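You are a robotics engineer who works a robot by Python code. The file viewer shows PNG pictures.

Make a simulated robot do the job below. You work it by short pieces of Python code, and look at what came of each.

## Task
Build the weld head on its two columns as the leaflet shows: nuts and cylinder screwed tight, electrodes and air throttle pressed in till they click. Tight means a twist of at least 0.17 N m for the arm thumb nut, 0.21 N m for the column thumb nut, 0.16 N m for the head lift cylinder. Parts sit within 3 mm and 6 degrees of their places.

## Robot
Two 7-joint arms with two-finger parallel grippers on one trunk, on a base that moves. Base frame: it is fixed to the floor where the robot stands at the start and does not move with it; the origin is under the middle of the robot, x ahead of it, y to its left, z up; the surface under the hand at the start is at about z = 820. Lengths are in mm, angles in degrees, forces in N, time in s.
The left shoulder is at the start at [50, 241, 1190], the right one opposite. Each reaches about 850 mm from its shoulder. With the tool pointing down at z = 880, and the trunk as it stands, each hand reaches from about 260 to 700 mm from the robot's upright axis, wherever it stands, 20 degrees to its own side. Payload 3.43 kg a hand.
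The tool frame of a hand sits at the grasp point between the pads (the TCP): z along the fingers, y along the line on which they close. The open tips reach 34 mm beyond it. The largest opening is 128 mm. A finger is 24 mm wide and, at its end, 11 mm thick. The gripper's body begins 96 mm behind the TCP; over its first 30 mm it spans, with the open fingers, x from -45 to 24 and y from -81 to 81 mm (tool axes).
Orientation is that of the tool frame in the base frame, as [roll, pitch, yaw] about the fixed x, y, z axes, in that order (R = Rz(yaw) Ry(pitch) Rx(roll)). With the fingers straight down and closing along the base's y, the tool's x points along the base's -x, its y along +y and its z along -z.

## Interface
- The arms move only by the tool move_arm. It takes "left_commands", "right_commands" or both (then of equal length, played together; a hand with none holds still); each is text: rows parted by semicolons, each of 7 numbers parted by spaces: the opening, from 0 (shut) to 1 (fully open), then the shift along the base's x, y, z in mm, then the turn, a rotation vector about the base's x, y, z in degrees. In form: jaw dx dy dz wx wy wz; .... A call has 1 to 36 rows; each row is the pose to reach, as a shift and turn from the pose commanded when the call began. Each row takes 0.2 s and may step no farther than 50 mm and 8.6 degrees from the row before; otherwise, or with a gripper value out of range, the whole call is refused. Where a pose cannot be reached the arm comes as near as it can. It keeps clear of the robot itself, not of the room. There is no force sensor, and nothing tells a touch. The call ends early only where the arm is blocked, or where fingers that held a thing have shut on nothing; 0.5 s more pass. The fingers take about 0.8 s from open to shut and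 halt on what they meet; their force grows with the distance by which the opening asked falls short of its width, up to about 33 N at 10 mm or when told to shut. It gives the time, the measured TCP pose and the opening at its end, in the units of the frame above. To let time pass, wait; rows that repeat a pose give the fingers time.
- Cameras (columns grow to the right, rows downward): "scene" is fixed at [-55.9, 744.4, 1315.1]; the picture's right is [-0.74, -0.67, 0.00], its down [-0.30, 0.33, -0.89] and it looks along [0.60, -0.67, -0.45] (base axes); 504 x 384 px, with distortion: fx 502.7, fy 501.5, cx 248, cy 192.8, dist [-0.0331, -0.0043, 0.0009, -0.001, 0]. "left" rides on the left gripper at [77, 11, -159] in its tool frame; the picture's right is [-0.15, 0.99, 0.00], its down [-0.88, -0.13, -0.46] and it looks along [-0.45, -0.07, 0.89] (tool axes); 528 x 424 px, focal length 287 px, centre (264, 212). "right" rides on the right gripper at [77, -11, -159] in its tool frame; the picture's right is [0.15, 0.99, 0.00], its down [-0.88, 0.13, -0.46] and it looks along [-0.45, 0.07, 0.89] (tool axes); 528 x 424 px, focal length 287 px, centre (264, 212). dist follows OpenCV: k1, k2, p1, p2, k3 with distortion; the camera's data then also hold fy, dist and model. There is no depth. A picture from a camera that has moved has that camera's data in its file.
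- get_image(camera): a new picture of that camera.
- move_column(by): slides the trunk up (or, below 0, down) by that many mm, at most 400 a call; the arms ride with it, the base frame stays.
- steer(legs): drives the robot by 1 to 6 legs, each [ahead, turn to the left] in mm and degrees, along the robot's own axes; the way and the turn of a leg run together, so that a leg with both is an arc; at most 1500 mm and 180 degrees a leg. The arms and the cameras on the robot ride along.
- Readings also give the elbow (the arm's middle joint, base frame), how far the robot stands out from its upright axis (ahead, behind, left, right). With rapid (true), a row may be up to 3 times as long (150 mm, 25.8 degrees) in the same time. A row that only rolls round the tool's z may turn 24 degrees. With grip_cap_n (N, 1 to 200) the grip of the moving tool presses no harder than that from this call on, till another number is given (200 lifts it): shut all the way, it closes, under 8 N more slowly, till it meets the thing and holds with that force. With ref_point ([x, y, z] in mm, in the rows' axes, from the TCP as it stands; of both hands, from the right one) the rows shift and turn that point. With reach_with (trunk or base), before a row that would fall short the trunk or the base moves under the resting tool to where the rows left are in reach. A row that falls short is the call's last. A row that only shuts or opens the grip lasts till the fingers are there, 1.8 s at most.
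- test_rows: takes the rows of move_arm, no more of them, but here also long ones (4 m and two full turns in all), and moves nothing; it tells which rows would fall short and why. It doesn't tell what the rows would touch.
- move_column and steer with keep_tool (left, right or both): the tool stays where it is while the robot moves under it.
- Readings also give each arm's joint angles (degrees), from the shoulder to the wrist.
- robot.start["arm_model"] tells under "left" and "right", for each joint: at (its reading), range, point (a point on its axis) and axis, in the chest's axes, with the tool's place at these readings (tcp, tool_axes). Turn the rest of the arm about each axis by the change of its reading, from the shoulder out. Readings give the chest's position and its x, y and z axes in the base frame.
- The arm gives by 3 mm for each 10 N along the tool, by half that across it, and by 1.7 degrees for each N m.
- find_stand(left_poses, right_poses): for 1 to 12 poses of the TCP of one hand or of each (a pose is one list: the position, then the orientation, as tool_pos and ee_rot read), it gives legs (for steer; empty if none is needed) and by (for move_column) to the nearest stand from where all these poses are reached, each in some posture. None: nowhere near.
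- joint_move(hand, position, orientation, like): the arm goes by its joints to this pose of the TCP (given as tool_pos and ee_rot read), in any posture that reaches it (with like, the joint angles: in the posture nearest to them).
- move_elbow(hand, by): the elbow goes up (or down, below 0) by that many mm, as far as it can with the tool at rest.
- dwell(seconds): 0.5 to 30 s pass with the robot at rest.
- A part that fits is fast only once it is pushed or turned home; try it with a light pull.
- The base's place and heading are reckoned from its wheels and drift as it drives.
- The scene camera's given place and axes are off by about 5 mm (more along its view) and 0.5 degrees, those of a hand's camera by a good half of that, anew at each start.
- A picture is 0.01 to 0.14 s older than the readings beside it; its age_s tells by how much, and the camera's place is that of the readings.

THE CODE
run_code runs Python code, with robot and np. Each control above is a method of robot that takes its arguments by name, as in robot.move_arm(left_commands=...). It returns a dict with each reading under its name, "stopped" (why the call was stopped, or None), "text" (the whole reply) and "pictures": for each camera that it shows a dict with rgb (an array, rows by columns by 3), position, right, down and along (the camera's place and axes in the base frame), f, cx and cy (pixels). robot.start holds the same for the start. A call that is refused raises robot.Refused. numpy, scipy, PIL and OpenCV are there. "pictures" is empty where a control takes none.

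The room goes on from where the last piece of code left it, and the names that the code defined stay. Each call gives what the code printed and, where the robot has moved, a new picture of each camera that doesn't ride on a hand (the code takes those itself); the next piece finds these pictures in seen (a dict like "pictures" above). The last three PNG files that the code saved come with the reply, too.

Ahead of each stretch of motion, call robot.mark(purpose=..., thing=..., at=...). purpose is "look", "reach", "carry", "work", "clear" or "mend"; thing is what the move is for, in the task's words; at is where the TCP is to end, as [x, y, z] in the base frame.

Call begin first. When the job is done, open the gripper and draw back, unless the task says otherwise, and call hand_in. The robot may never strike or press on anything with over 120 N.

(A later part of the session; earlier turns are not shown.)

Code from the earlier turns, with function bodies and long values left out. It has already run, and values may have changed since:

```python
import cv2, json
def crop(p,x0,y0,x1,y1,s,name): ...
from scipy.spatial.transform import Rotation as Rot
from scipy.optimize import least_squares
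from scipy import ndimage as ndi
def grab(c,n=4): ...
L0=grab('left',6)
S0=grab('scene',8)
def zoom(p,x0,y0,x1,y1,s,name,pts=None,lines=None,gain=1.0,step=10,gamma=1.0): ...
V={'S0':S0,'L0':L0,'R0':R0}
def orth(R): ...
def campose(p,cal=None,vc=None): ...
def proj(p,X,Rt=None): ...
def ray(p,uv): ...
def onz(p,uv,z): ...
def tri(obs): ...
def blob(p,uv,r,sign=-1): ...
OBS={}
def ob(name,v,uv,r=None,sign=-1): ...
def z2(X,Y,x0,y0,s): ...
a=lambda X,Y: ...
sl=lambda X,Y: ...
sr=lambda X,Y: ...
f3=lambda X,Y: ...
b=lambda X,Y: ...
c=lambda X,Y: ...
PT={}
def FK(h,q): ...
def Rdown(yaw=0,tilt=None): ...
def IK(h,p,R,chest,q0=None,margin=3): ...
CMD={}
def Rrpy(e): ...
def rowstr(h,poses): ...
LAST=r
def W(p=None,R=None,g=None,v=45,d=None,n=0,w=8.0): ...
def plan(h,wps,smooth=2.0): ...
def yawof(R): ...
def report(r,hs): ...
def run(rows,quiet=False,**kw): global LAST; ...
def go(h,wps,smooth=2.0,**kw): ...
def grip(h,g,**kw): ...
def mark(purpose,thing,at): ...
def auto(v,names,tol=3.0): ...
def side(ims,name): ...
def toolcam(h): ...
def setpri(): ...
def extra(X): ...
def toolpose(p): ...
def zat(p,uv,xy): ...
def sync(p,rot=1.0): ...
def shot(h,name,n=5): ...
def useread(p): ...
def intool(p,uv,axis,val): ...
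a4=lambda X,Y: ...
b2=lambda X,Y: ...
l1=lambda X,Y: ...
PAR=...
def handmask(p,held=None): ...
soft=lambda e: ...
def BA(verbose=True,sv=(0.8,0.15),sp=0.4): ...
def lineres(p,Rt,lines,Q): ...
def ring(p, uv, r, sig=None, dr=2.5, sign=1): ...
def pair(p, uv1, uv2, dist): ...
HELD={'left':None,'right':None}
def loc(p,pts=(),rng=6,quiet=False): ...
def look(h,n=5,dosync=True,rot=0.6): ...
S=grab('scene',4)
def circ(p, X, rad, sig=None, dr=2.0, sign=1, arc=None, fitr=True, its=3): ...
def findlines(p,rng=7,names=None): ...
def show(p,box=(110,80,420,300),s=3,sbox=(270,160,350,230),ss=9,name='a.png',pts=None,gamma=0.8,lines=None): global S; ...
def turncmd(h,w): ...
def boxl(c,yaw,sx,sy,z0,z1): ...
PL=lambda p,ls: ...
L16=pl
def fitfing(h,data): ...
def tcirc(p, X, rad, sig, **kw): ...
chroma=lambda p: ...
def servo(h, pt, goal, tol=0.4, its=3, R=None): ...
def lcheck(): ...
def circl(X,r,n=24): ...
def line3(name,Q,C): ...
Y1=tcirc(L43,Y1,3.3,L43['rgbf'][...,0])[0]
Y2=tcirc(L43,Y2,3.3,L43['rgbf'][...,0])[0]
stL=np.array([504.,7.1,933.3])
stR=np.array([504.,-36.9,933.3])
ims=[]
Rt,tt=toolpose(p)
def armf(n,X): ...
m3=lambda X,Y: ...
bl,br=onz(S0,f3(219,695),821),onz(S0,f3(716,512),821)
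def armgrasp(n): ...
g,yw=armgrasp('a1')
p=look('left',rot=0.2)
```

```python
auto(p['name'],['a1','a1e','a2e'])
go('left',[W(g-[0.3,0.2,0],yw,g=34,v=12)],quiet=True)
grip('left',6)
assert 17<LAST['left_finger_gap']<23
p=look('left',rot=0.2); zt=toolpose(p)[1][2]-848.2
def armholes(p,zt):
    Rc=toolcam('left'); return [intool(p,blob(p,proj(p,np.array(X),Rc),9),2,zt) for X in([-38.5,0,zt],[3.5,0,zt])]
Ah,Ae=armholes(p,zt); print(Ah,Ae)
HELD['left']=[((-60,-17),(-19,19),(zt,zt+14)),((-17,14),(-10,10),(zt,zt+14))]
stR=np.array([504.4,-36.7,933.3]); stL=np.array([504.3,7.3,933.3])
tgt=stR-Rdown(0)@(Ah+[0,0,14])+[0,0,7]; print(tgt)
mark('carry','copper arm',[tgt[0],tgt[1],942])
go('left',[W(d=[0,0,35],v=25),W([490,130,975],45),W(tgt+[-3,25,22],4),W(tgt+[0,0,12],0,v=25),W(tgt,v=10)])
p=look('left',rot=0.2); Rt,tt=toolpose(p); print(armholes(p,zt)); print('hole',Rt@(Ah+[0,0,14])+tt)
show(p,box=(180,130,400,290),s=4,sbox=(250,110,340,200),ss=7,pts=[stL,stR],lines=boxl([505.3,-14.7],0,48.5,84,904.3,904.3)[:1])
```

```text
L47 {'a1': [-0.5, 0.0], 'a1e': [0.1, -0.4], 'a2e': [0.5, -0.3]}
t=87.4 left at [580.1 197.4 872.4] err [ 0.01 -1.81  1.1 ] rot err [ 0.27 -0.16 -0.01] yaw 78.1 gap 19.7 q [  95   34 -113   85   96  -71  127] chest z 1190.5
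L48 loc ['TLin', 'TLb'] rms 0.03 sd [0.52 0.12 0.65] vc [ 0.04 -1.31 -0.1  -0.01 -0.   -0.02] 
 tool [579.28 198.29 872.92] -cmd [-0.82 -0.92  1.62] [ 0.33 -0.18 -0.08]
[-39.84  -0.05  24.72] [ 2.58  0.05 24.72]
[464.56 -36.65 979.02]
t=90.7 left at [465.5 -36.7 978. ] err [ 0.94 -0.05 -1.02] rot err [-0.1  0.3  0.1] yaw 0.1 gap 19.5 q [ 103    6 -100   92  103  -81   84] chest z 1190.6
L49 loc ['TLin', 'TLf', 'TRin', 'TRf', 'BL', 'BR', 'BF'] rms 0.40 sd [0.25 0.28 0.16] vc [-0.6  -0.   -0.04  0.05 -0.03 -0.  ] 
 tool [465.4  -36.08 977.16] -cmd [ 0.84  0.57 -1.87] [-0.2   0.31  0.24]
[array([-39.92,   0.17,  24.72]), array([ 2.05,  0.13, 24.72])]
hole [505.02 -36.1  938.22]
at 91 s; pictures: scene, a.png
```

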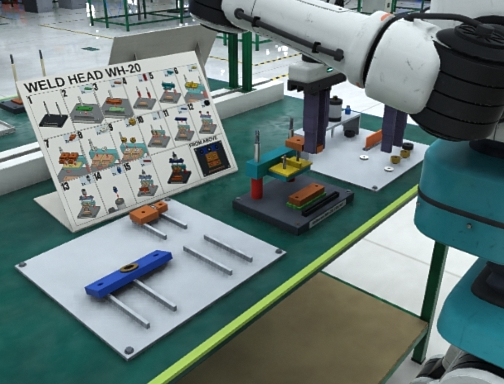

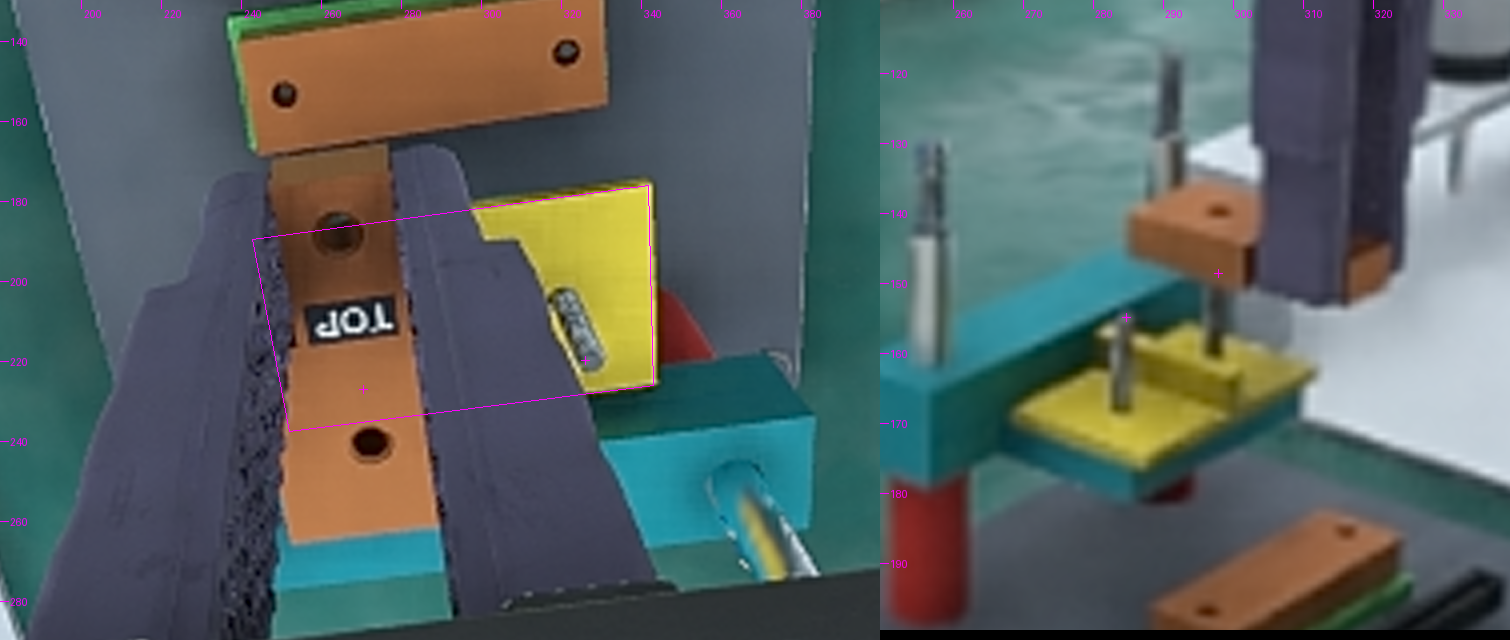

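```python
print({n:lineres(p,campose(p),{n:x},PAR).round(1).tolist() for n,x in p['lines'].items()})
_loc=loc
def loc(p,pts=(),rng=6,quiet=False):
    _loc(p,pts,rng,True); pts=list(pts); m=handmask(p); used=[]
    for n in('h1','h2'):
        uv=proj(p,PT[n])
        if uv.min()<9 or uv[0]>518 or uv[1]>400 or m[int(uv[1])-2:int(uv[1])+3,int(uv[0])-2:int(uv[0])+3].any(): continue
        X,r_,e=circ(p,PT[n],3.0,sig=p['rgbf'][...,0]-0.7*p['rgbf'][...,2])
        if e<0.15 and 2.4<r_<3.7 and np.linalg.norm(X-PT[n])<1.5:
            pts.append((PT[n],proj(p,X))); used.append(n)
            if 'name' in p: OBS[n][p['name']]=proj(p,X)
    for it in range(3):
        def f(vc):
            Rt=campose(p,None,vc); r=[vc/np.array([.8]*3+[.1]*3),soft(lineres(p,Rt,p['lines'],PAR)/0.2)]
            for X,uv in pts: r.append(soft((proj(p,X,Rt)-uv)/0.12))
            return np.concatenate(r)
        s=least_squares(f,p['vc']); p['vc']=s.x
        bad=[n for n,x in p['lines'].items() if np.abs(lineres(p,campose(p),{n:x},PAR)).max()>0.7]
        if not bad: break
        p['lines'].pop(max(bad,key=lambda n:np.abs(lineres(p,campose(p),{n:p['lines'][n]},PAR)).max()))
    e=lineres(p,campose(p),p['lines'],PAR); sd=np.sqrt(np.diag(np.linalg.inv(s.jac.T@s.jac))); Rt,tt=toolpose(p); c=p['cmd']
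    if not quiet: print(' loc',' '.join(list(p['lines'])+used),'rms %.2f'%(np.sqrt(np.mean(e*e)) if len(e) else 0),'sd',sd[:3],'tool',tt,'-cmd',tt-c['p'],np.degrees(Rot.from_matrix(Rt@c['R'].T).as_rotvec()))
    return Rt,tt
loc(p); sync(p,0)
Rc=toolcam('left')
for q in (V['L48'],p):
    print([tcirc(q,X,4.2,q['rgbf'][...,0],dr=1.2) for X in(Ah,Ae)])
print('stud',onz(p,(327.3,219.2),933.3))
ims=[]
for uv in (proj(p,Ae,Rc),proj(p,Ah,Rc),(326,215)):
    u,v=uv; ims.append(zoom(p,u-10,v-10,u+10,v+12,16,None,pts=[uv],step=5,gamma=0.7))
side(ims,'a.png')
```

```text
{'TLin': [-0.1, 0.1], 'TLf': [0.4, 0.4], 'TRin': [-0.2, -0.1, 0.0, 0.2], 'TRf': [0.2, 0.2, 0.2, 0.2], 'BL': [-0.2, -0.2, 0.0, 0.2], 'BR': [-0.0, -0.0, -0.0, -0.2], 'BF': [-1.0, -0.8, -0.9, -0.7]}
 loc TLin TLf TRin TRf BL BR h1 h2 rms 0.10 sd [0.18 0.16 0.14] tool [465.59 -36.1  977.19] -cmd [ 1.03  0.55 -1.83] [-0.19  0.3   0.22]
sync left dp [ 0.2  -0.02  0.03] dw [-0.15  0.23  0.17]
[(array([-39.5 ,  -0.05,  24.72]), np.float64(3.2390474600177392), np.float64(0.09499607762094553)), (array([ 2.53, -0.17, 24.72]), np.float64(3.699339883097803), np.float64(0.28542675266240136))]
[(array([-39.5 ,   0.03,  24.72]), np.float64(3.2079911272158474), np.float64(0.17600423719507524)), (array([ 2.31,  0.2 , 24.72]), np.float64(4.07348437778994), np.float64(0.3969654352813028))]
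stud [504.21   8.35 933.3 ]
at 91 s; pictures: a.png
```

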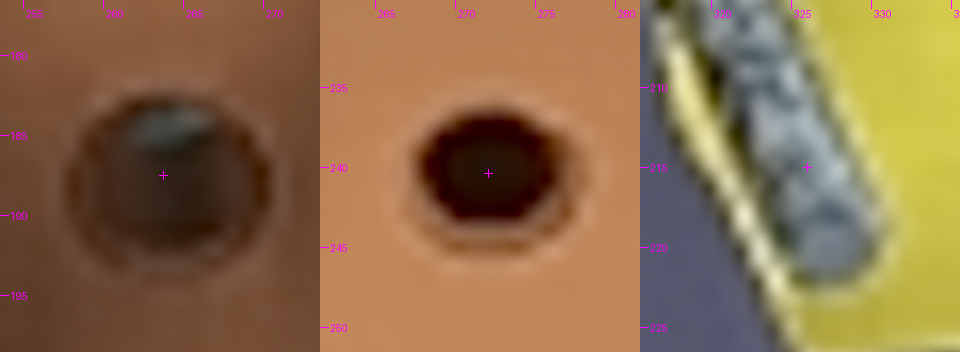

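```python
Ah[0]=-39.95
go('left',[W(d=[-0.6,0.4,-2],R=-0.1,n=1),W(d=[0,0,-9],v=4.5)],smooth=1.5)
p=look('left',rot=0,dosync=False); Rt,tt=toolpose(p); h2_=armholes(p,zt); print(h2_); print('hole',Rt@(Ah+[0,0,14])+tt)
assert tt[2]-CMD['left']['p'][2]<1.8 and abs(h2_[0][0]+39.9)<0.6
go('left',[W([CMD['left']['p'][0]+0.5,CMD['left']['p'][1],904.6+zt+14],v=7)],smooth=1.5)
p=look('left',rot=0,dosync=False); Rt,tt=toolpose(p); print(armholes(p,zt)); print('hole',Rt@(Ah+[0,0,14])+tt)
show(p,box=(180,130,400,290),s=4,sbox=(250,110,340,200),ss=7,pts=[stL,stR])
```

```text
t=91.8 left at [464.2 -36.1 966.7] err [-0.79 -0.4   0.51] rot err [0.1 0.  0.3] yaw 0.2 gap 19.5 q [ 102    6 -101   93  102  -80   84] chest z 1190.6
L50 loc TLin TLf TRin TRf BL BR h1 h2 rms 0.10 sd [0.16 0.16 0.14] tool [464.31 -36.13 967.2 ] -cmd [-0.68 -0.43  1.01] [ 0.17 -0.03  0.33]
[array([-39.93,   0.17,  24.72]), array([ 1.97, -0.02, 24.72])]
hole [504.29 -35.91 928.5 ]
t=93.3 left at [465.5 -35.4 944.5] err [0.01 0.3  1.18] rot err [0.1 0.  0.3] yaw 0.2 gap 19.5 q [ 100    6 -103   93  100  -78   85] chest z 1190.6
L51 loc TLf TRin TRf BL BR BF h2 rms 0.08 sd [0.15 0.17 0.14] tool [465.47 -35.62 944.32] -cmd [-0.02  0.09  1.  ] [0.16 0.01 0.33]
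[array([-39.55,   0.52,  24.72]), array([ 1.86, -0.07, 24.72])]
hole [505.41 -35.4  905.59]
at 93 s; pictures: scene, a.png
```

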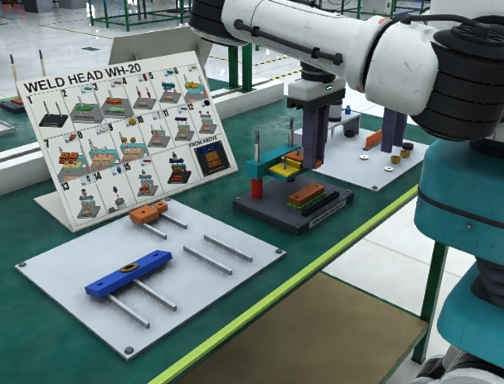

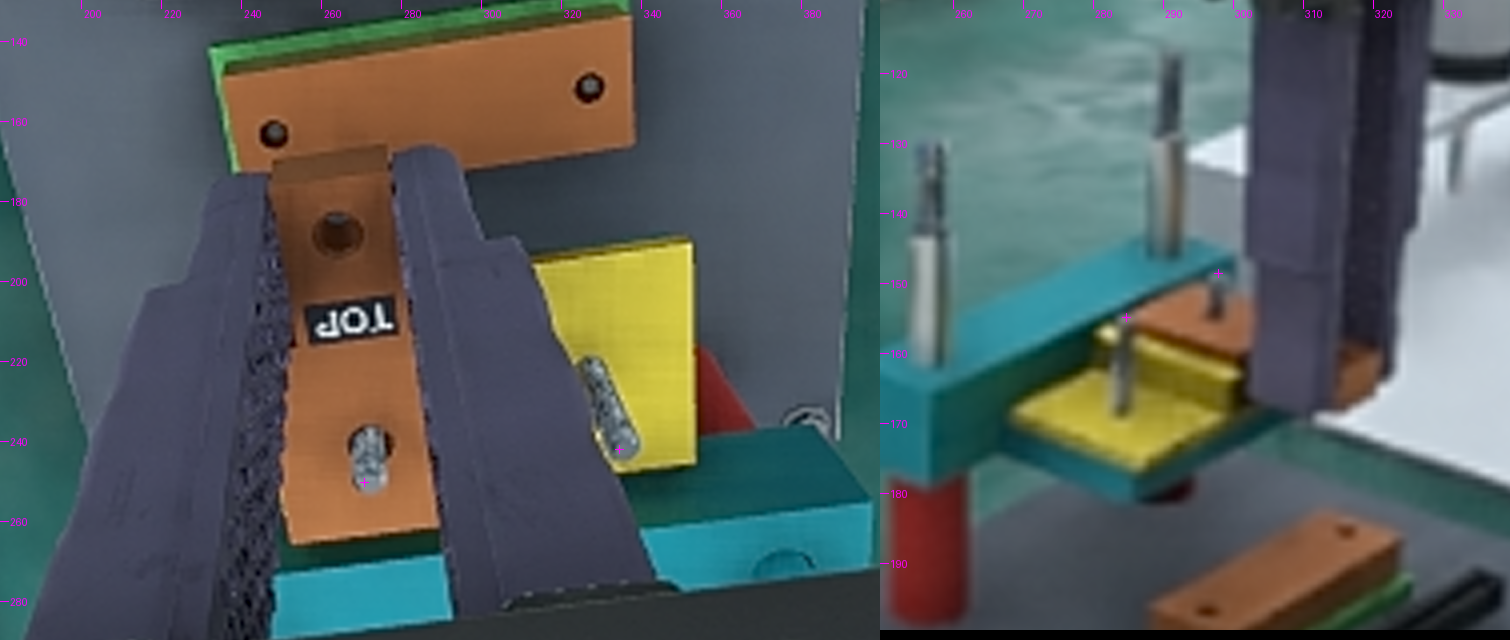

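```python
sync(p,0.3)
print(onz(p,(272.3,249.3),933.3),onz(p,(335.7,241.2),933.3))
g,yw=armgrasp('a2'); print(g,yw)
mark('clear','copper arm',[463,-36,985])
grip('left',31,quiet=True); HELD['left']=None
mark('reach','second copper arm',g)
go('left',[W(d=[-3,0,42],v=25),W([490,120,985],35,g=36),W(g+[-10,0,65],yw-6,g=40),W(g+[0,0,22],yw,v=22)])
p=look('left',rot=0.2); auto(p['name'],['a2','a2e'])
assert p['name'] in OBS['a2'] and p['name'] in OBS['a2e']
go('left',[W(g,yw,g=34,v=12)],quiet=True)
grip('left',6)
assert 17<LAST['left_finger_gap']<23
p=look('left',rot=0.2); zt=toolpose(p)[1][2]-848.2
Ah,Ae=armholes(p,zt); print(Ah,Ae)
HELD['left']=[((-60,-17),(-19,19),(zt,zt+14)),((-17,14),(-10,10),(zt,zt+14))]
stL=np.array([504.5,8.2,933.3]); stR=np.array([504.5,-35.8,933.3])
tgt=stL-Rdown(0)@(Ah+[0,0,14])+[0,0,7]; print(tgt)
mark('carry','second copper arm',[tgt[0],tgt[1],943])
go('left',[W(d=[0,0,35],v=25),W([490,150,975],40),W(tgt+[-3,25,22],4),W(tgt+[0,0,12],0,v=25),W(tgt,v=10)])
p=look('left',rot=0.2); Rt,tt=toolpose(p); print(armholes(p,zt)); print('hole',Rt@(Ah+[0,0,14])+tt)
show(p,box=(150,130,370,290),s=4,sbox=(250,110,340,200),ss=7,pts=[stL,stR],lines=boxl([505.3,-13.8],0,48.5,84,904.3,904.3)[:1])
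```

```text
sync left dp [-0.02  0.09  1.  ] dw [0.16 0.01 0.33]
[503.78 -35.6  933.3 ] [503.71   8.13 933.3 ]
[658.85 209.25 871.3 ] 90.08129236820098
t=97.7 left at [660.5 208.7 892. ] err [ 1.65 -0.55 -1.3 ] rot err [-0.2  -0.2  -0.08] yaw 90.0 gap 40.5 q [  93   24 -110   58  102  -76  122] chest z 1188.3
L52 loc TLin TLb rms 0.02 sd [0.26 0.15 0.77] tool [660.12 208.65 893.34] -cmd [ 1.27 -0.6   0.04] [ 0.03 -0.15 -0.15]
L52 {'a2': [-0.0, -0.0], 'a2e': [-0.1, -0.2]}
t=99.7 left at [657.7 210.  870.9] err [-1.15  0.75 -0.4 ] rot err [-0.2  -0.3  -0.08] yaw 90.0 gap 19.5 q [  91   24 -111   58  102  -73  122] chest z 1191.9
L53 loc TLin TLb rms 0.03 sd [0.26 0.11 0.77] tool [657.65 210.44 871.21] -cmd [-1.2   1.19 -0.09] [ 0.02 -0.23 -0.17]
[-37.2    0.08  23.01] [ 4.65  0.39 23.01]
[467.3    8.12 977.31]
t=103.5 left at [466.6   7.7 976.9] err [-0.7  -0.42 -0.41] rot err [-0.2  0.1  0.2] yaw 0.2 gap 19.3 q [ 104   14 -101   99  102  -80   83] chest z 1190.8
L54 loc TLin TLf TRin TRf BL BR h1 h2 rms 0.08 sd [0.16 0.16 0.13] tool [465.73   7.95 976.6 ] -cmd [-1.58 -0.17 -0.7 ] [-0.11  0.07  0.2 ]
[array([-37.67,   0.28,  23.01]), array([ 4.26,  0.13, 23.01])]
hole [502.88   8.09 939.55]
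at 104 s; pictures: scene, a.png
```

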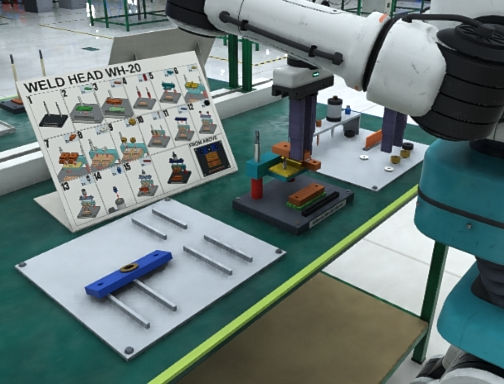

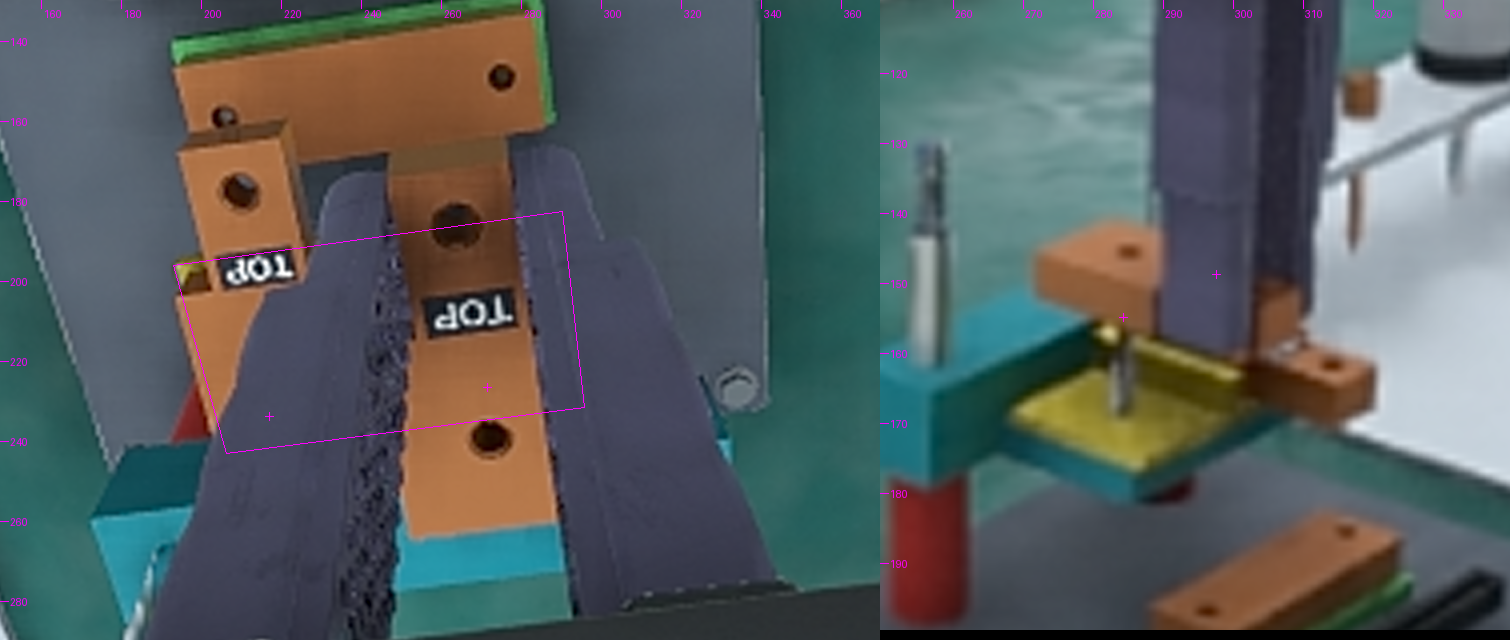

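```python
Ah[:2]=[-37.65,0.2]
go('left',[W(d=[0.9,0,-3],R=-0.1,n=1),W(d=[0,0,-9],v=4.5)],smooth=1.5)
p=look('left',rot=0,dosync=False); Rt,tt=toolpose(p); h2_=armholes(p,zt); print(h2_); print('hole',Rt@(Ah+[0,0,14])+tt)
assert tt[2]-CMD['left']['p'][2]<1.8 and abs(h2_[0][0]-Ah[0])<0.6
go('left',[W([CMD['left']['p'][0]+0.5,CMD['left']['p'][1],904.4+zt+14],v=7)],smooth=1.5)
p=look('left',rot=0,dosync=False); Rt,tt=toolpose(p); print(armholes(p,zt)); print('hole',Rt@(Ah+[0,0,14])+tt)
show(p,box=(150,130,370,290),s=3,sbox=(250,110,340,200),ss=5)
```

```text
t=104.9 left at [468.8   8.3 965.4] err [2.17 0.35 0.8 ] rot err [0.1 0.3 0.2] yaw 0.1 gap 19.3 q [ 102   14 -102   99  101  -80   82] chest z 1190.9
L55 loc TLin TLf TRin TRf BL BR BF h1 h2 rms 0.27 sd [0.16 0.16 0.14] tool [467.26   8.49 965.05] -cmd [0.63 0.53 0.45] [-0.1   0.29  0.28]
[array([-37.64,   0.33,  23.01]), array([ 4.24,  0.11, 23.01])]
hole [504.72   8.73 927.86]
t=106.3 left at [467.1   7.3 942.4] err [-0.03 -0.65  0.99] rot err [ 0.3 -0.2 -0.1] yaw -0.2 gap 19.3 q [ 101   13 -105   99   99  -77   83] chest z 1190.8
L56 loc TLin TLf TRf BL BR BF h1 h2 rms 0.13 sd [0.14 0.14 0.14] tool [467.29   7.67 942.38] -cmd [ 0.16 -0.28  0.98] [ 0.15 -0.17 -0.15]
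[array([-37.53,  -0.48,  23.01]), array([ 4.16,  0.07, 23.01])]
hole [505.05   7.8  905.49]
at 106 s; pictures: scene, a.png
```

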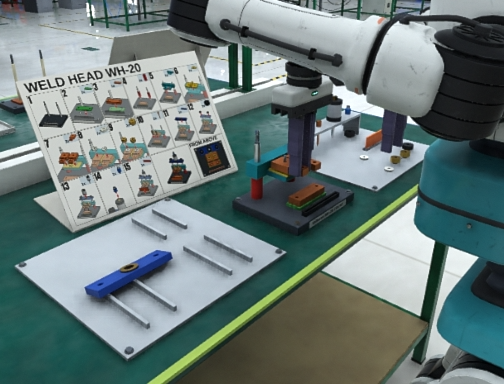

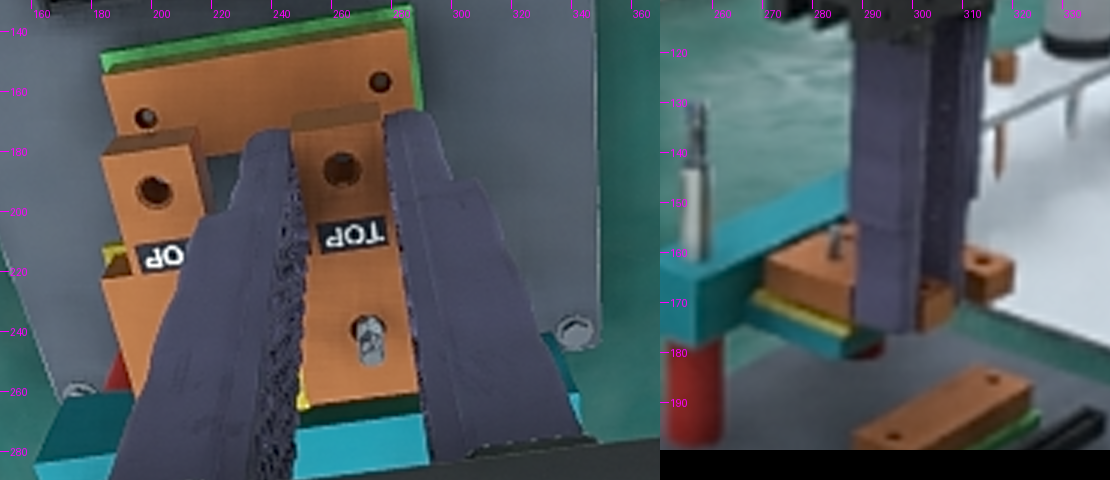

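```python
sync(p,0.3)
print('stud L',onz(p,(273.3,248),933.3))
pr=look('right',rot=0.1); w1=PT['w1']; print(circ(pr,w1,3.1),circ(pr,w1,12,sign=-1))
mark('clear','second copper arm',[464,8,985])
grip('left',30,quiet=True); HELD['left']=None
mark('reach','washer',[w1[0],w1[1],859])
rl=plan('left',[W(d=[-3,0,42],v=25),W([480,130,1050],-25,g=45),W([531,375,1110],-89,g=60)])
rr=plan('right',[W([w1[0],w1[1],870],0,g=38,v=20),W([w1[0],w1[1],859],v=6)])
run({'left':rl,'right':rr})
p=look('right',rot=0.2); print(circ(p,w1,3.1),circ(p,w1,12,sign=-1))
show(p,box=(100,110,340,260),s=4,sbox=(250,110,420,200),ss=5,pts=[w1,stL,stR]); V['S3']=S3=S
```

```text
sync left dp [ 0.16 -0.28  0.98] dw [ 0.15 -0.17 -0.15]
stud L [503.42   8.3  933.3 ]
R57 loc TRin TRout TRf BR BF rms 0.12 sd [0.13 0.26 0.13] tool [ 422.79 -293.67  915.14] -cmd [ 0.31  0.58 -0.  ] [0.04 0.04 0.05]
(array([ 422.13, -293.03,  829.18]), np.float64(2.6689442911287764), np.float64(0.03390324444496964)) (array([ 422.08, -292.94,  829.18]), np.float64(11.129221823778543), np.float64(0.061173233291773224))
t=110.7 left at [ 530.   375.3 1106.8] err [-1.   0.3 -3.2] rot err [ 0.  -0.2  0.2] yaw -88.8 gap 59.5 q [ 111   60  -92   88  100 -107  -59] chest z 1191.0
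t=110.7 right at [ 421.4 -294.   860.6] err [-0.58 -1.05  1.6 ] rot err [0.  0.  0.2] yaw 0.2 gap 38.7 q [  90   68 -109  122   79  -74   56] chest z 1191.0
R58 loc TRin TRf BR rms 0.07 sd [0.14 0.31 0.51] tool [ 422.11 -293.68  859.96] -cmd [ 0.13 -0.72  0.96] [0.1  0.02 0.17]
(array([ 422.08, -293.12,  829.18]), np.float64(2.8469549651204513), np.float64(0.06691931455599696)) (array([ 422.02, -293.17,  829.18]), np.float64(11.149858933860598), np.float64(0.048574699236117))
at 111 s; pictures: scene, a.png
```

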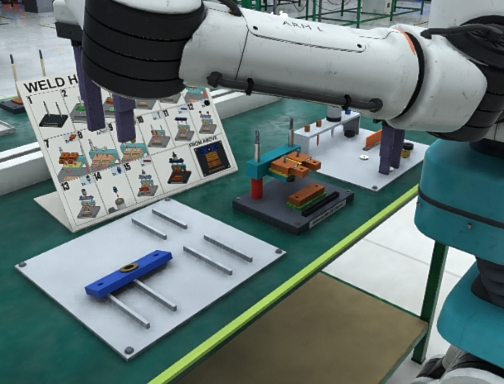

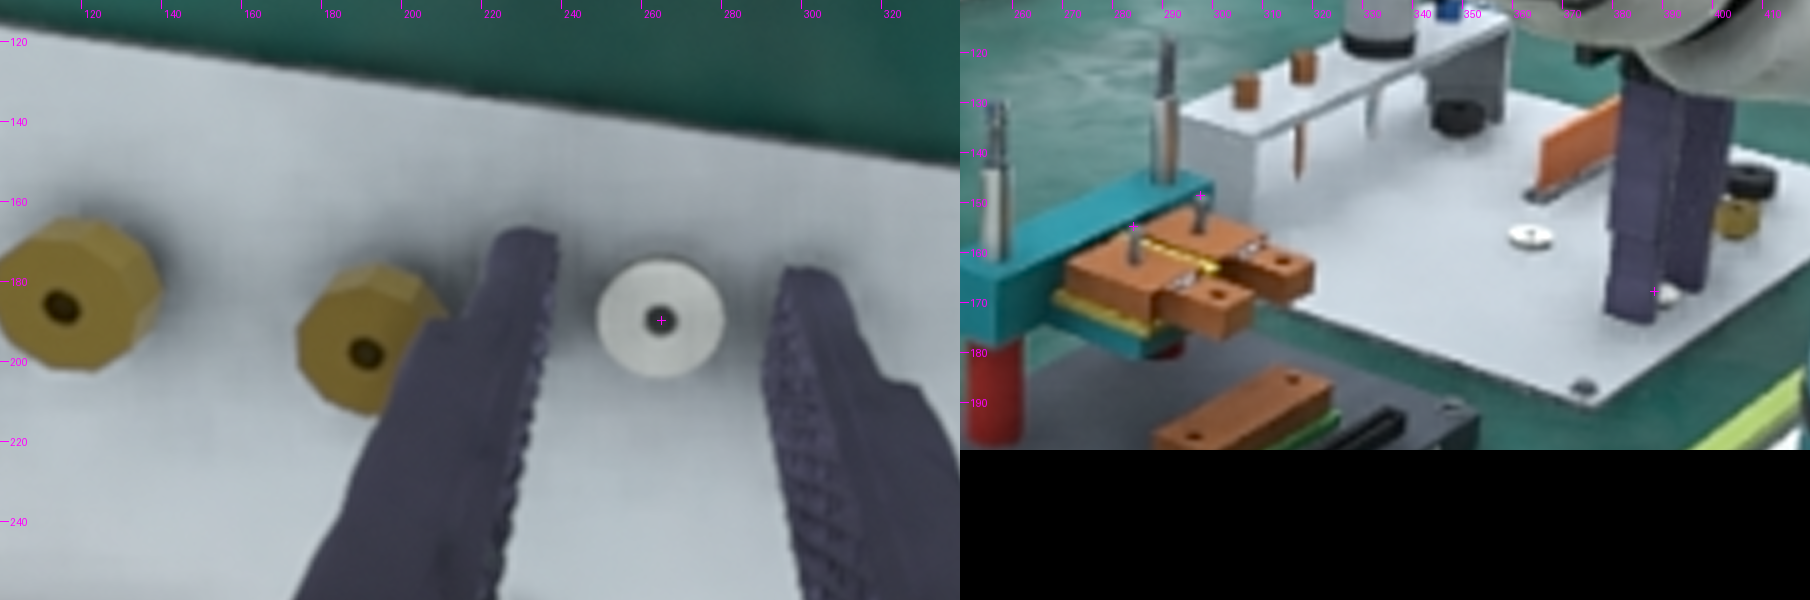

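```python
go('right',[W(d=[0,0.5,-1.4],g=30,n=1)],smooth=1,quiet=True)
grip('right',10)
p=look('right',rot=0.1); print(circ(p,w1,3.0),circ(p,w1,11.1,sign=-1))
assert 18<LAST['right_finger_gap']<25
zt=toolpose(p)[1][2]-w1[2]
Hw=tcirc(p,[0,0.4,zt],2.9,None); print(Hw); Hw=Hw[0]
HELD['right']=[((-12,12),(-12,12),(zt,zt+5))]
mark('carry','washer',[504,8,954])
go('right',[W(d=[0,0,40],v=25),W([455,-150,985]),W([490,-20,1020]),W([503.5,8,1015],v=25)])
p=look('right',rot=0.1); print(tcirc(p,Hw,2.9,None))
show(p,box=(170,100,340,240),s=6,sbox=(250,110,340,200),ss=5,pts=[stL,stR])
```

```text
t=112.2 right at [ 421.8 -291.7  859.8] err [-0.31  1.48  1.24] rot err [-0.02 -0.1   0.27] yaw 0.3 gap 19.5 q [  90   68 -109  122   79  -74   56] chest z 1189.9
R59 loc TRin TRf BR rms 0.05 sd [0.14 0.31 0.51] tool [ 422.05 -293.01  859.99] -cmd [-0.06  0.16  1.43] [ 0.06 -0.04  0.23]
(array([ 421.56, -292.19,  829.18]), np.float64(2.8795468944395606), np.float64(0.05484754900357458)) (array([ 421.54, -292.14,  829.18]), np.float64(11.087384740288536), np.float64(0.04166889603224022))
(array([ 0.51,  0.79, 30.8 ]), np.float64(2.881096510990406), np.float64(0.054838557887314114))
t=115.1 right at [ 502.8   10.1 1012.4] err [-0.7  2.1 -2.6] rot err [-0.03 -0.1   0.14] yaw 0.2 gap 19.5 q [103  10 -95  88 103 -88  76] chest z 1188.8
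R60 loc TLin TLf TRin BL BR BF rms 0.09 sd [0.25 0.3  0.16] tool [ 503.08    9.62 1011.97] -cmd [-0.42  1.62 -3.03] [-0.04 -0.1   0.15]
(array([ 0.34,  0.78, 30.8 ]), np.float64(2.803064339250465), np.float64(0.08353066000364515))
at 115 s; pictures: scene, a.png
```

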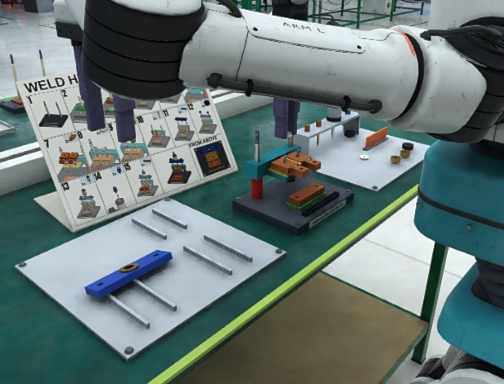

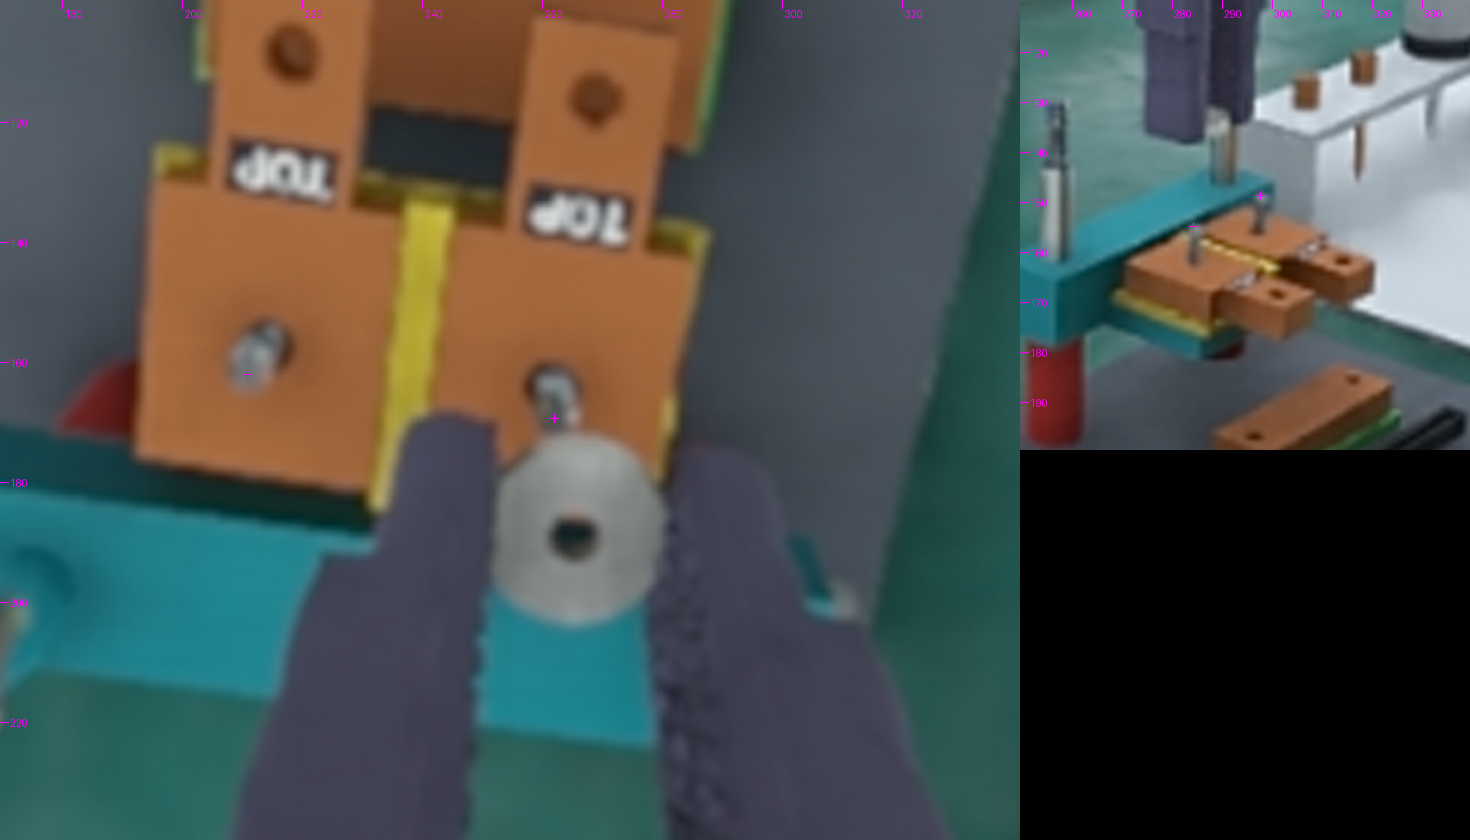

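```python
R60=p
def stud(p,X,arc=(-110,110)):
    Y,r_,e=circ(p,X,2.9,sig=p['rgbf'][...,0]-p['rgbf'][...,2],arc=arc,fitr=False); return Y,e
print(stud(p,stR),stud(p,stL,(40,110)),stud(p,stL,(-110,-40)),onz(p,(211.3,161.6),933.3),onz(p,(262.8,168.6),933.3))
print('L56',stud(V['L56'],stL),'L51',stud(V['L51'],stR))
print(tri({'R60':(262.8,168.6),'L56':(273.3,248),'S3':(284.5,155.3)}))
side([zoom(p,203,148,225,170,14,None,step=5),zoom(p,252,155,274,177,14,None,step=5),zoom(S3,280,145,302,167,14,None,step=5)],'a.png')
stL=np.array([503.7,8.5,933.]); stR=np.array([503.7,-35.5,933.])
tgt=stL-Rdown(0)@Hw+[0,0,4+4]
go('right',[W(tgt+[0,0,10],0,v=20),W(tgt,v=8)],quiet=True)
p=look('right',rot=0); Rt,tt=toolpose(p); print('hole',Rt@(Hw+[0,0,4])+tt,stud(p,stR))
```

```text
(array([503.77, -35.67, 933.3 ]), np.float64(0.2241754018003563)) (array([502.92,   8.49, 933.3 ]), np.float64(0.06431145842594321)) (array([502.93,   7.73, 933.3 ]), np.float64(0.17135420784801672)) [504.09 -35.39 933.3 ] [503.73   8.81 933.3 ]
L56 (array([503.54,   8.4 , 933.3 ]), np.float64(0.08936576427363056)) L51 (array([503.66, -35.76, 933.3 ]), np.float64(0.09254279227042207))
[503.81   8.57 932.91]
R61 loc TLin TLf TRin BL BR BF rms 0.11 sd [0.2  0.26 0.14] tool [503.89   6.7  971.25] -cmd [-0.32 -1.01 -0.55] [ 0.03 -0.03  0.2 ]
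hole [503.39   7.5  936.45] (array([504.03, -35.86, 933.  ]), np.float64(0.17470929508816846))
at 116 s; pictures: scene, a.png
```

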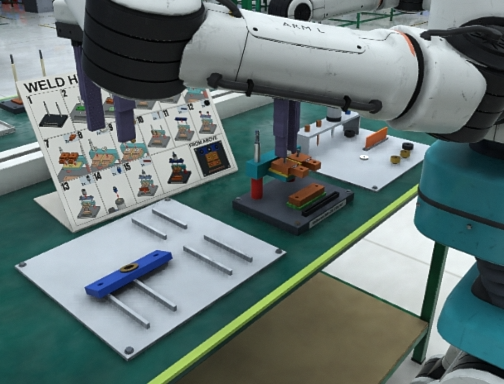

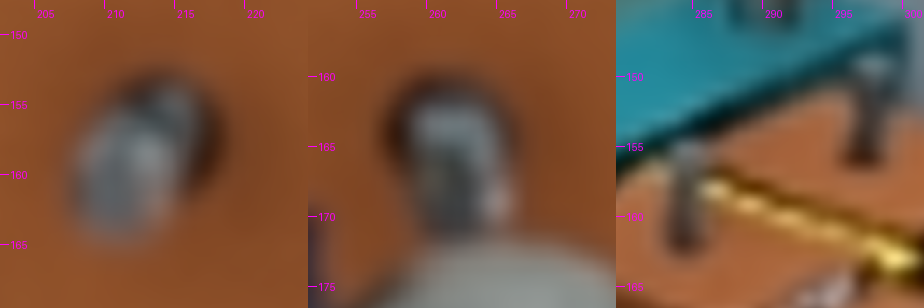

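```python
stL=np.array([503.7,8.35,933.]); stR=np.array([503.8,-35.7,933.])
go('right',[W(d=[0.25,0.7,-1.5],n=1),W(d=[0,0,-6],v=3)],smooth=1.5)
p=look('right',rot=0,dosync=False); Rt,tt=toolpose(p); print('hole',Rt@(Hw+[0,0,4])+tt,tcirc(p,Hw,11.1,p['rgbf'][...,2],sign=-1))
zoom(p,190,140,300,230,5,'a.png',pts=[proj(p,stL),proj(p,stR)])
```

```text
t=117.6 right at [504.    6.7 963.7] err [-0.14 -0.7  -0.05] rot err [ 0.  -0.1  0.1] yaw 0.1 gap 19.5 q [ 98  10 -98  89  98 -84  77] chest z 1188.8
R62 loc TLin TLf TRin BL BR BF rms 0.11 sd [0.19 0.25 0.14] tool [504.35   7.46 963.84] -cmd [0.2  0.06 0.09] [-0.08 -0.14  0.15]
hole [503.92   8.2  929.04] (array([ 1.3,  1. , 30.8]), np.float64(12.014369877096756), np.float64(0.2922926934612199))
at 118 s; pictures: scene, a.png
```

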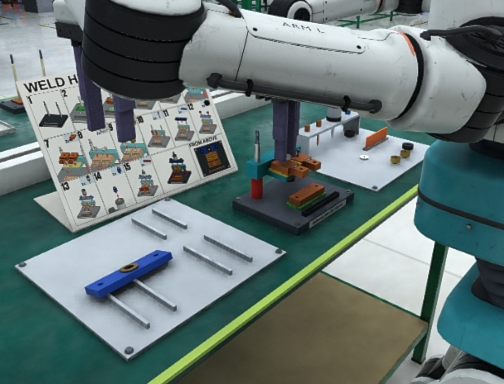

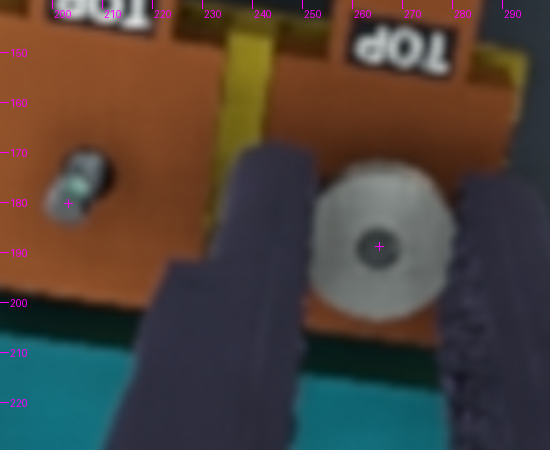

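```python
go('right',[W(d=[0.3,0,-9.6],v=6)],smooth=1.5)
mark('clear','washer',[504,8,985])
grip('right',32,quiet=True); HELD['right']=None
w2=PT['w2']
mark('reach','second washer',[w2[0],w2[1],860])
go('right',[W(d=[-2,0,32],v=25),W([497,-130,985],g=38),W([w2[0],w2[1]+10,915]),W([w2[0],w2[1],868],0,v=20)],quiet=True)
p=look('right',rot=0.2); X,r_,e=circ(p,w2,3.0); print(X,r_,e); assert e<0.15 and np.linalg.norm(X-w2)<2
go('right',[W([X[0],X[1]-0.5,859.6],g=32,v=6)],smooth=1.5,quiet=True)
grip('right',10)
assert 18<LAST['right_finger_gap']<25
p=look('right',rot=0.1); zt=toolpose(p)[1][2]-w2[2]
Hw=tcirc(p,[0,0.4,zt],2.9,None); print(Hw); Hw=Hw[0]
HELD['right']=[((-12,12),(-12,12),(zt,zt+5))]
tgt=stR-Rdown(0)@Hw+[0,0,4+6]
mark('carry','second washer',[tgt[0],tgt[1],954])
go('right',[W(d=[0,0,50],v=28),W([497,-150,995]),W(tgt+[0,-6,20]),W(tgt,0,v=12)],quiet=True)
p=look('right',rot=0.1); Rt,tt=toolpose(p); print('hole',Rt@(Hw+[0,0,4])+tt,tcirc(p,Hw,2.9,None))
show(p,box=(220,130,360,240),s=5,sbox=(250,110,340,200),ss=5,pts=[stL,stR])
```

```text
t=118.7 right at [504.4   8.  954.1] err [-0.04  0.6  -0.05] rot err [ 0.1 -0.1  0.2] yaw 0.2 gap 19.5 q [ 97  10 -99  88  97 -83  77] chest z 1188.8
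R63 loc TRin TRout TRf BR rms 0.05 sd [0.16 0.23 0.12] tool [ 502.78 -318.42  869.  ] -cmd [-0.18 -1.06  1.  ] [ 0.05 -0.13 -0.17]
[ 503.21 -317.33  829.2 ] 2.8468676072522925 0.03485052706162403
t=124.3 right at [ 502.9 -317.1  860.5] err [-0.31  0.73  0.9 ] rot err [-0.21  0.13 -0.27] yaw -0.3 gap 20.7 q [  90   60 -108  103   86  -74   44] chest z 1189.1
R64 loc TRin TRf BR rms 0.05 sd [0.18 0.36 0.53] tool [ 503.83 -317.29  860.23] -cmd [0.62 0.54 0.63] [-0.17  0.13 -0.16]
(array([ 0.94,  0.74, 31.03]), np.float64(2.9219961364922895), np.float64(0.04595236960118897))
R65 loc TLin TLf TRin BL BR BF h1 rms 0.13 sd [0.17 0.19 0.14] tool [503.75 -36.15 971.71] -cmd [-0.99  0.29 -2.32] [-0.21  0.15 -0.19]
hole [502.72 -35.54 936.68] (array([ 0.89,  0.74, 31.03]), np.float64(2.8434315266463948), np.float64(0.04648976927741429))
at 127 s; pictures: scene, a.png
```

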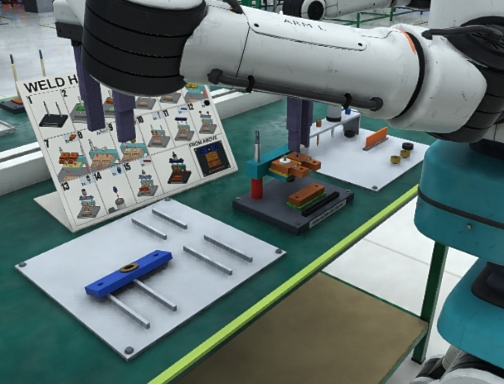

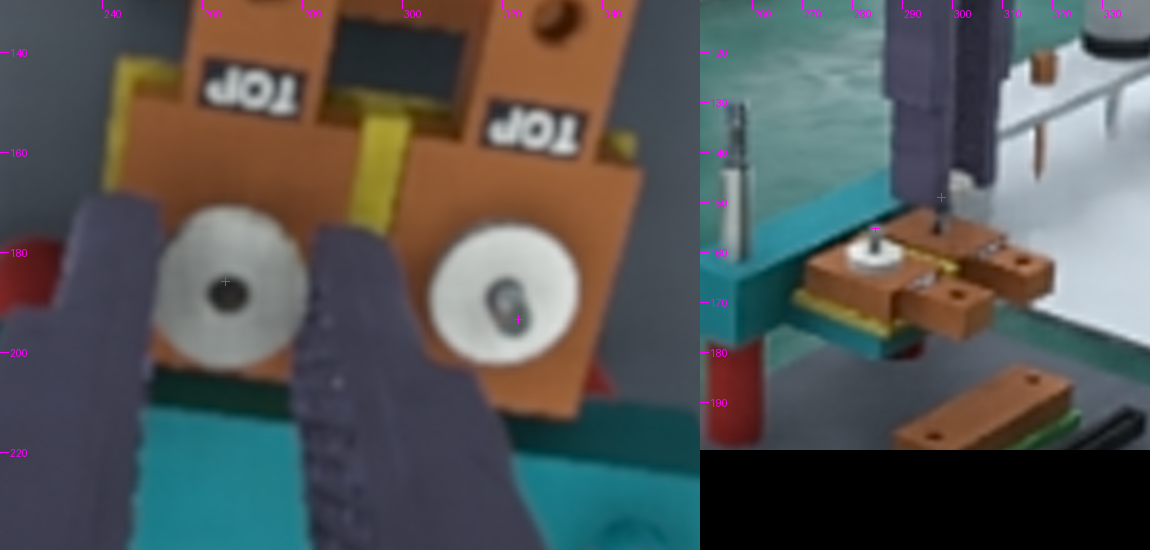

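```python
go('right',[W(d=[0.9,-0.4,-1.5],n=1),W(d=[0,0,-6.3],v=3)],smooth=1.5)
p=look('right',rot=0,dosync=False); Rt,tt=toolpose(p); print('hole',Rt@(Hw+[0,0,4])+tt,tcirc(p,Hw,11.1,p['rgbf'][...,2],sign=-1))
q=V['R33']; ims=[zoom(p,230,150,350,220,5,None,pts=[proj(p,stL),proj(p,stR)])]
for n in('n1','n2','k1'):
    u,v=proj(q,PT[n]); ims.append(zoom(q,u-22,v-24,u+26,v+20,8,None,gamma=0.7))
side(ims,'a.png')
```

```text
t=128.4 right at [504.9 -34.4 964.5] err [0.25 2.15 0.59] rot err [-0.28  0.09 -0.18] yaw -0.2 gap 20.7 q [ 99  18 -99  94  98 -84  75] chest z 1188.7
R66 loc TLin TLf TRin BL BR BF rms 0.14 sd [0.2  0.24 0.15] tool [505.65 -36.06 964.26] -cmd [1.   0.49 0.35] [-0.24  0.2  -0.17]
hole [504.58 -35.47 929.23] (array([ 1.67,  0.81, 31.03]), np.float64(11.947443477350953), np.float64(0.30764146545138366))
at 128 s; pictures: scene, a.png
```

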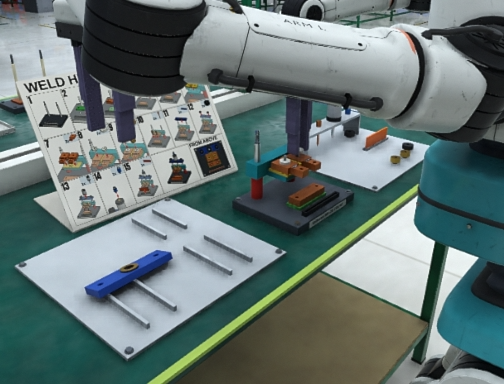

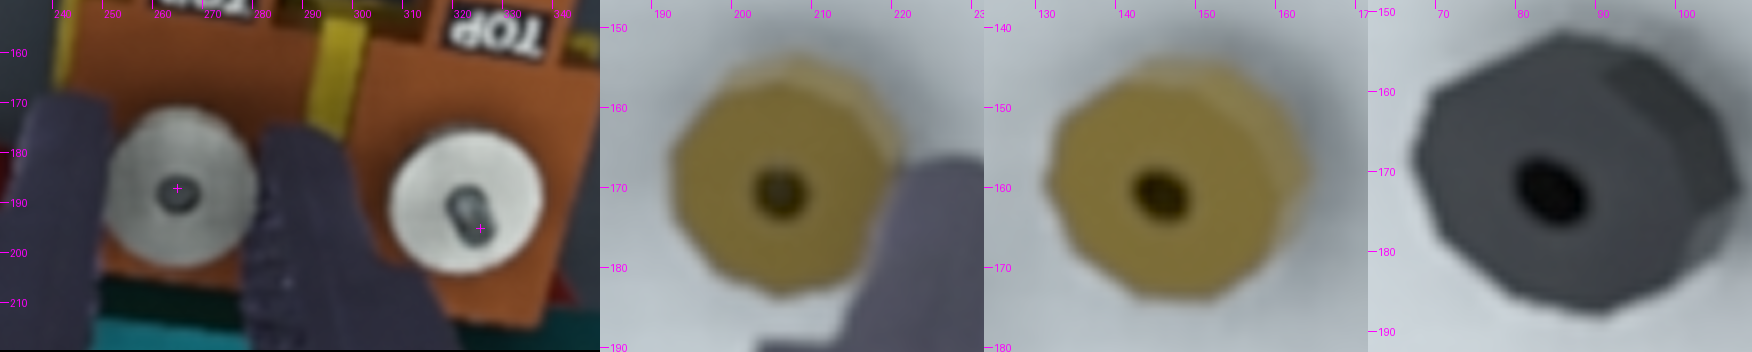

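```python
go('right',[W(d=[-0.3,-0.3,-9.7],v=6)],smooth=1.5)
p=look('right',rot=0.3)
def polyfit(p,X,af,sig,N=10,sign=1,arc=100,ang0=None):
    # top face of an N-sided prism from its far-side silhouette -> centre, across flats, angle of a flat's normal
    Rt=campose(p); X=np.array(X,float); vd=np.arctan2(*(X-Rt[1])[1::-1]); m=cv2.erode(handmask(p,held=[((0,0.1),(0,0.1),(-100,-99))]),np.ones((3,3),np.uint8))
    th=vd+np.radians(np.linspace(-arc,arc,90)); D=np.stack([np.cos(th),np.sin(th),0*th],1); s=np.arange(af/2-2.5,af/2+3,0.05)
    gs=ndi.spline_filter(sig.astype(float))
    def f(s):
        uv=proj(p,X+D[:,None]*s[None,:,None],Rt); return ndi.map_coordinates(gs,[uv[...,1],uv[...,0]],order=3,prefilter=False)
    d=sign*(f(s+0.5)-f(s-0.5)); r=s[d.argmax(1)]; Q=X[:2]+D[:,:2]*r[:,None]
    uv=proj(p,X+D*af/2,Rt).round().astype(int); ok=m[np.clip(uv[:,1],0,423),np.clip(uv[:,0],0,527)]==0; Q=Q[ok]; st=2*np.pi/N
    def res(x):
        e=Q-x[:2]; a_=(np.arctan2(e[:,1],e[:,0])-x[3]+st/2)%st-st/2
        return np.r_[np.hypot(*e.T)*np.cos(a_)-x[2]/2,(x[:2]-X[:2])*0.3]
    sols=[least_squares(res,[*X[:2],af,a0],loss='soft_l1',f_scale=0.15) for a0 in np.linspace(0,st,6,endpoint=False)]
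    b_=min(sols,key=lambda s:s.cost); return b_.x[:2],round(b_.x[2],2),round(np.degrees(b_.x[3]%st),1),round(np.sqrt(np.mean(b_.fun**2)),3),int(ok.sum())
for v,ns in {'R33':['n1','n2','k1'],'R58':['n1','n2'],'R18':['n1','n2'],'R2':['k1'],'R63':['n1','n2','k1']}.items():
    for n in ns:
        q=V[v]; print(v,n,[(N,)+polyfit(q,PT[n],22 if n[0]=='n' else 28,q['rgbf'][...,2],N)[k:] for N,k in((10,0),(9,2),(12,2))])
```

```text
t=129.5 right at [505.1 -36.6 954. ] err [ 0.75  0.25 -0.21] rot err [-0.28  0.09 -0.18] yaw -0.2 gap 20.7 q [ 98  18 -99  94  97 -83  75] chest z 1188.7
R67 loc TLin TLf TRin BL BR BF h1 rms 0.10 sd [0.16 0.17 0.14] tool [506.08 -36.92 955.17] -cmd [ 1.72 -0.06  0.95] [-0.21  0.17 -0.16]
R33 n1 [(10, array([ 430.49, -341.98]), np.float64(23.21), np.float64(21.5), np.float64(0.065), 67), (9, np.float64(29.3), np.float64(0.163), 67), (12, np.float64(12.4), np.float64(0.177), 67)]
R33 n2 [(10, array([ 429.39, -392.08]), np.float64(23.15), np.float64(4.3), np.float64(0.063), 90), (9, np.float64(10.4), np.float64(0.155), 90), (12, np.float64(12.0), np.float64(0.183), 90)]
R33 k1 [(10, array([ 447.38, -443.87]), np.float64(27.68), np.float64(30.3), np.float64(0.076), 90), (9, np.float64(39.7), np.float64(0.228), 90), (12, np.float64(1.2), np.float64(0.228), 90)]
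R58 n1 [(10, array([ 430.42, -342.18]), np.float64(23.24), np.float64(20.6), np.float64(0.065), 51), (9, np.float64(31.4), np.float64(0.127), 51), (12, np.float64(7.7), np.float64(0.127), 51)]
R58 n2 [(10, array([ 429.35, -392.2 ]), np.float64(23.27), np.float64(4.4), np.float64(0.052), 90), (9, np.float64(9.6), np.float64(0.176), 90), (12, np.float64(11.2), np.float64(0.178), 90)]
R18 n1 [(10, array([ 430.56, -341.84]), np.float64(23.26), np.float64(21.5), np.float64(0.067), 90), (9, np.float64(31.2), np.float64(0.194), 90), (12, np.float64(25.9), np.float64(0.192), 90)]
R18 n2 [(10, array([ 429.42, -391.96]), np.float64(23.35), np.float64(3.6), np.float64(0.093), 90), (9, np.float64(14.7), np.float64(0.213), 90), (12, np.float64(24.3), np.float64(0.195), 90)]
R2 k1 [(10, array([ 447.45, -443.77]), np.float64(27.88), np.float64(29.9), np.float64(0.093), 90), (9, np.float64(2.5), np.float64(0.196), 90), (12, np.float64(11.4), np.float64(0.232), 90)]
R63 n1 [(10, array([ 430.84, -342.02]), np.float64(23.37), np.float64(20.6), np.float64(0.05), 90), (9, np.float64(30.0), np.float64(0.198), 90), (12, np.float64(22.3), np.float64(0.2), 90)]
R63 n2 [(10, array([ 429.76, -392.13]), np.float64(23.43), np.float64(3.7), np.float64(0.044), 90), (9, np.float64(13.0), np.float64(0.175), 90), (12, np.float64(4.1), np.float64(0.189), 90)]
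R63 k1 [(10, array([ 447.65, -443.84]), np.float64(28.18), np.float64(30.2), np.float64(0.069), 90), (9, np.float64(3.0), np.float64(0.218), 90), (12, np.float64(13.5), np.float64(0.237), 90)]
at 130 s; pictures: scene
```

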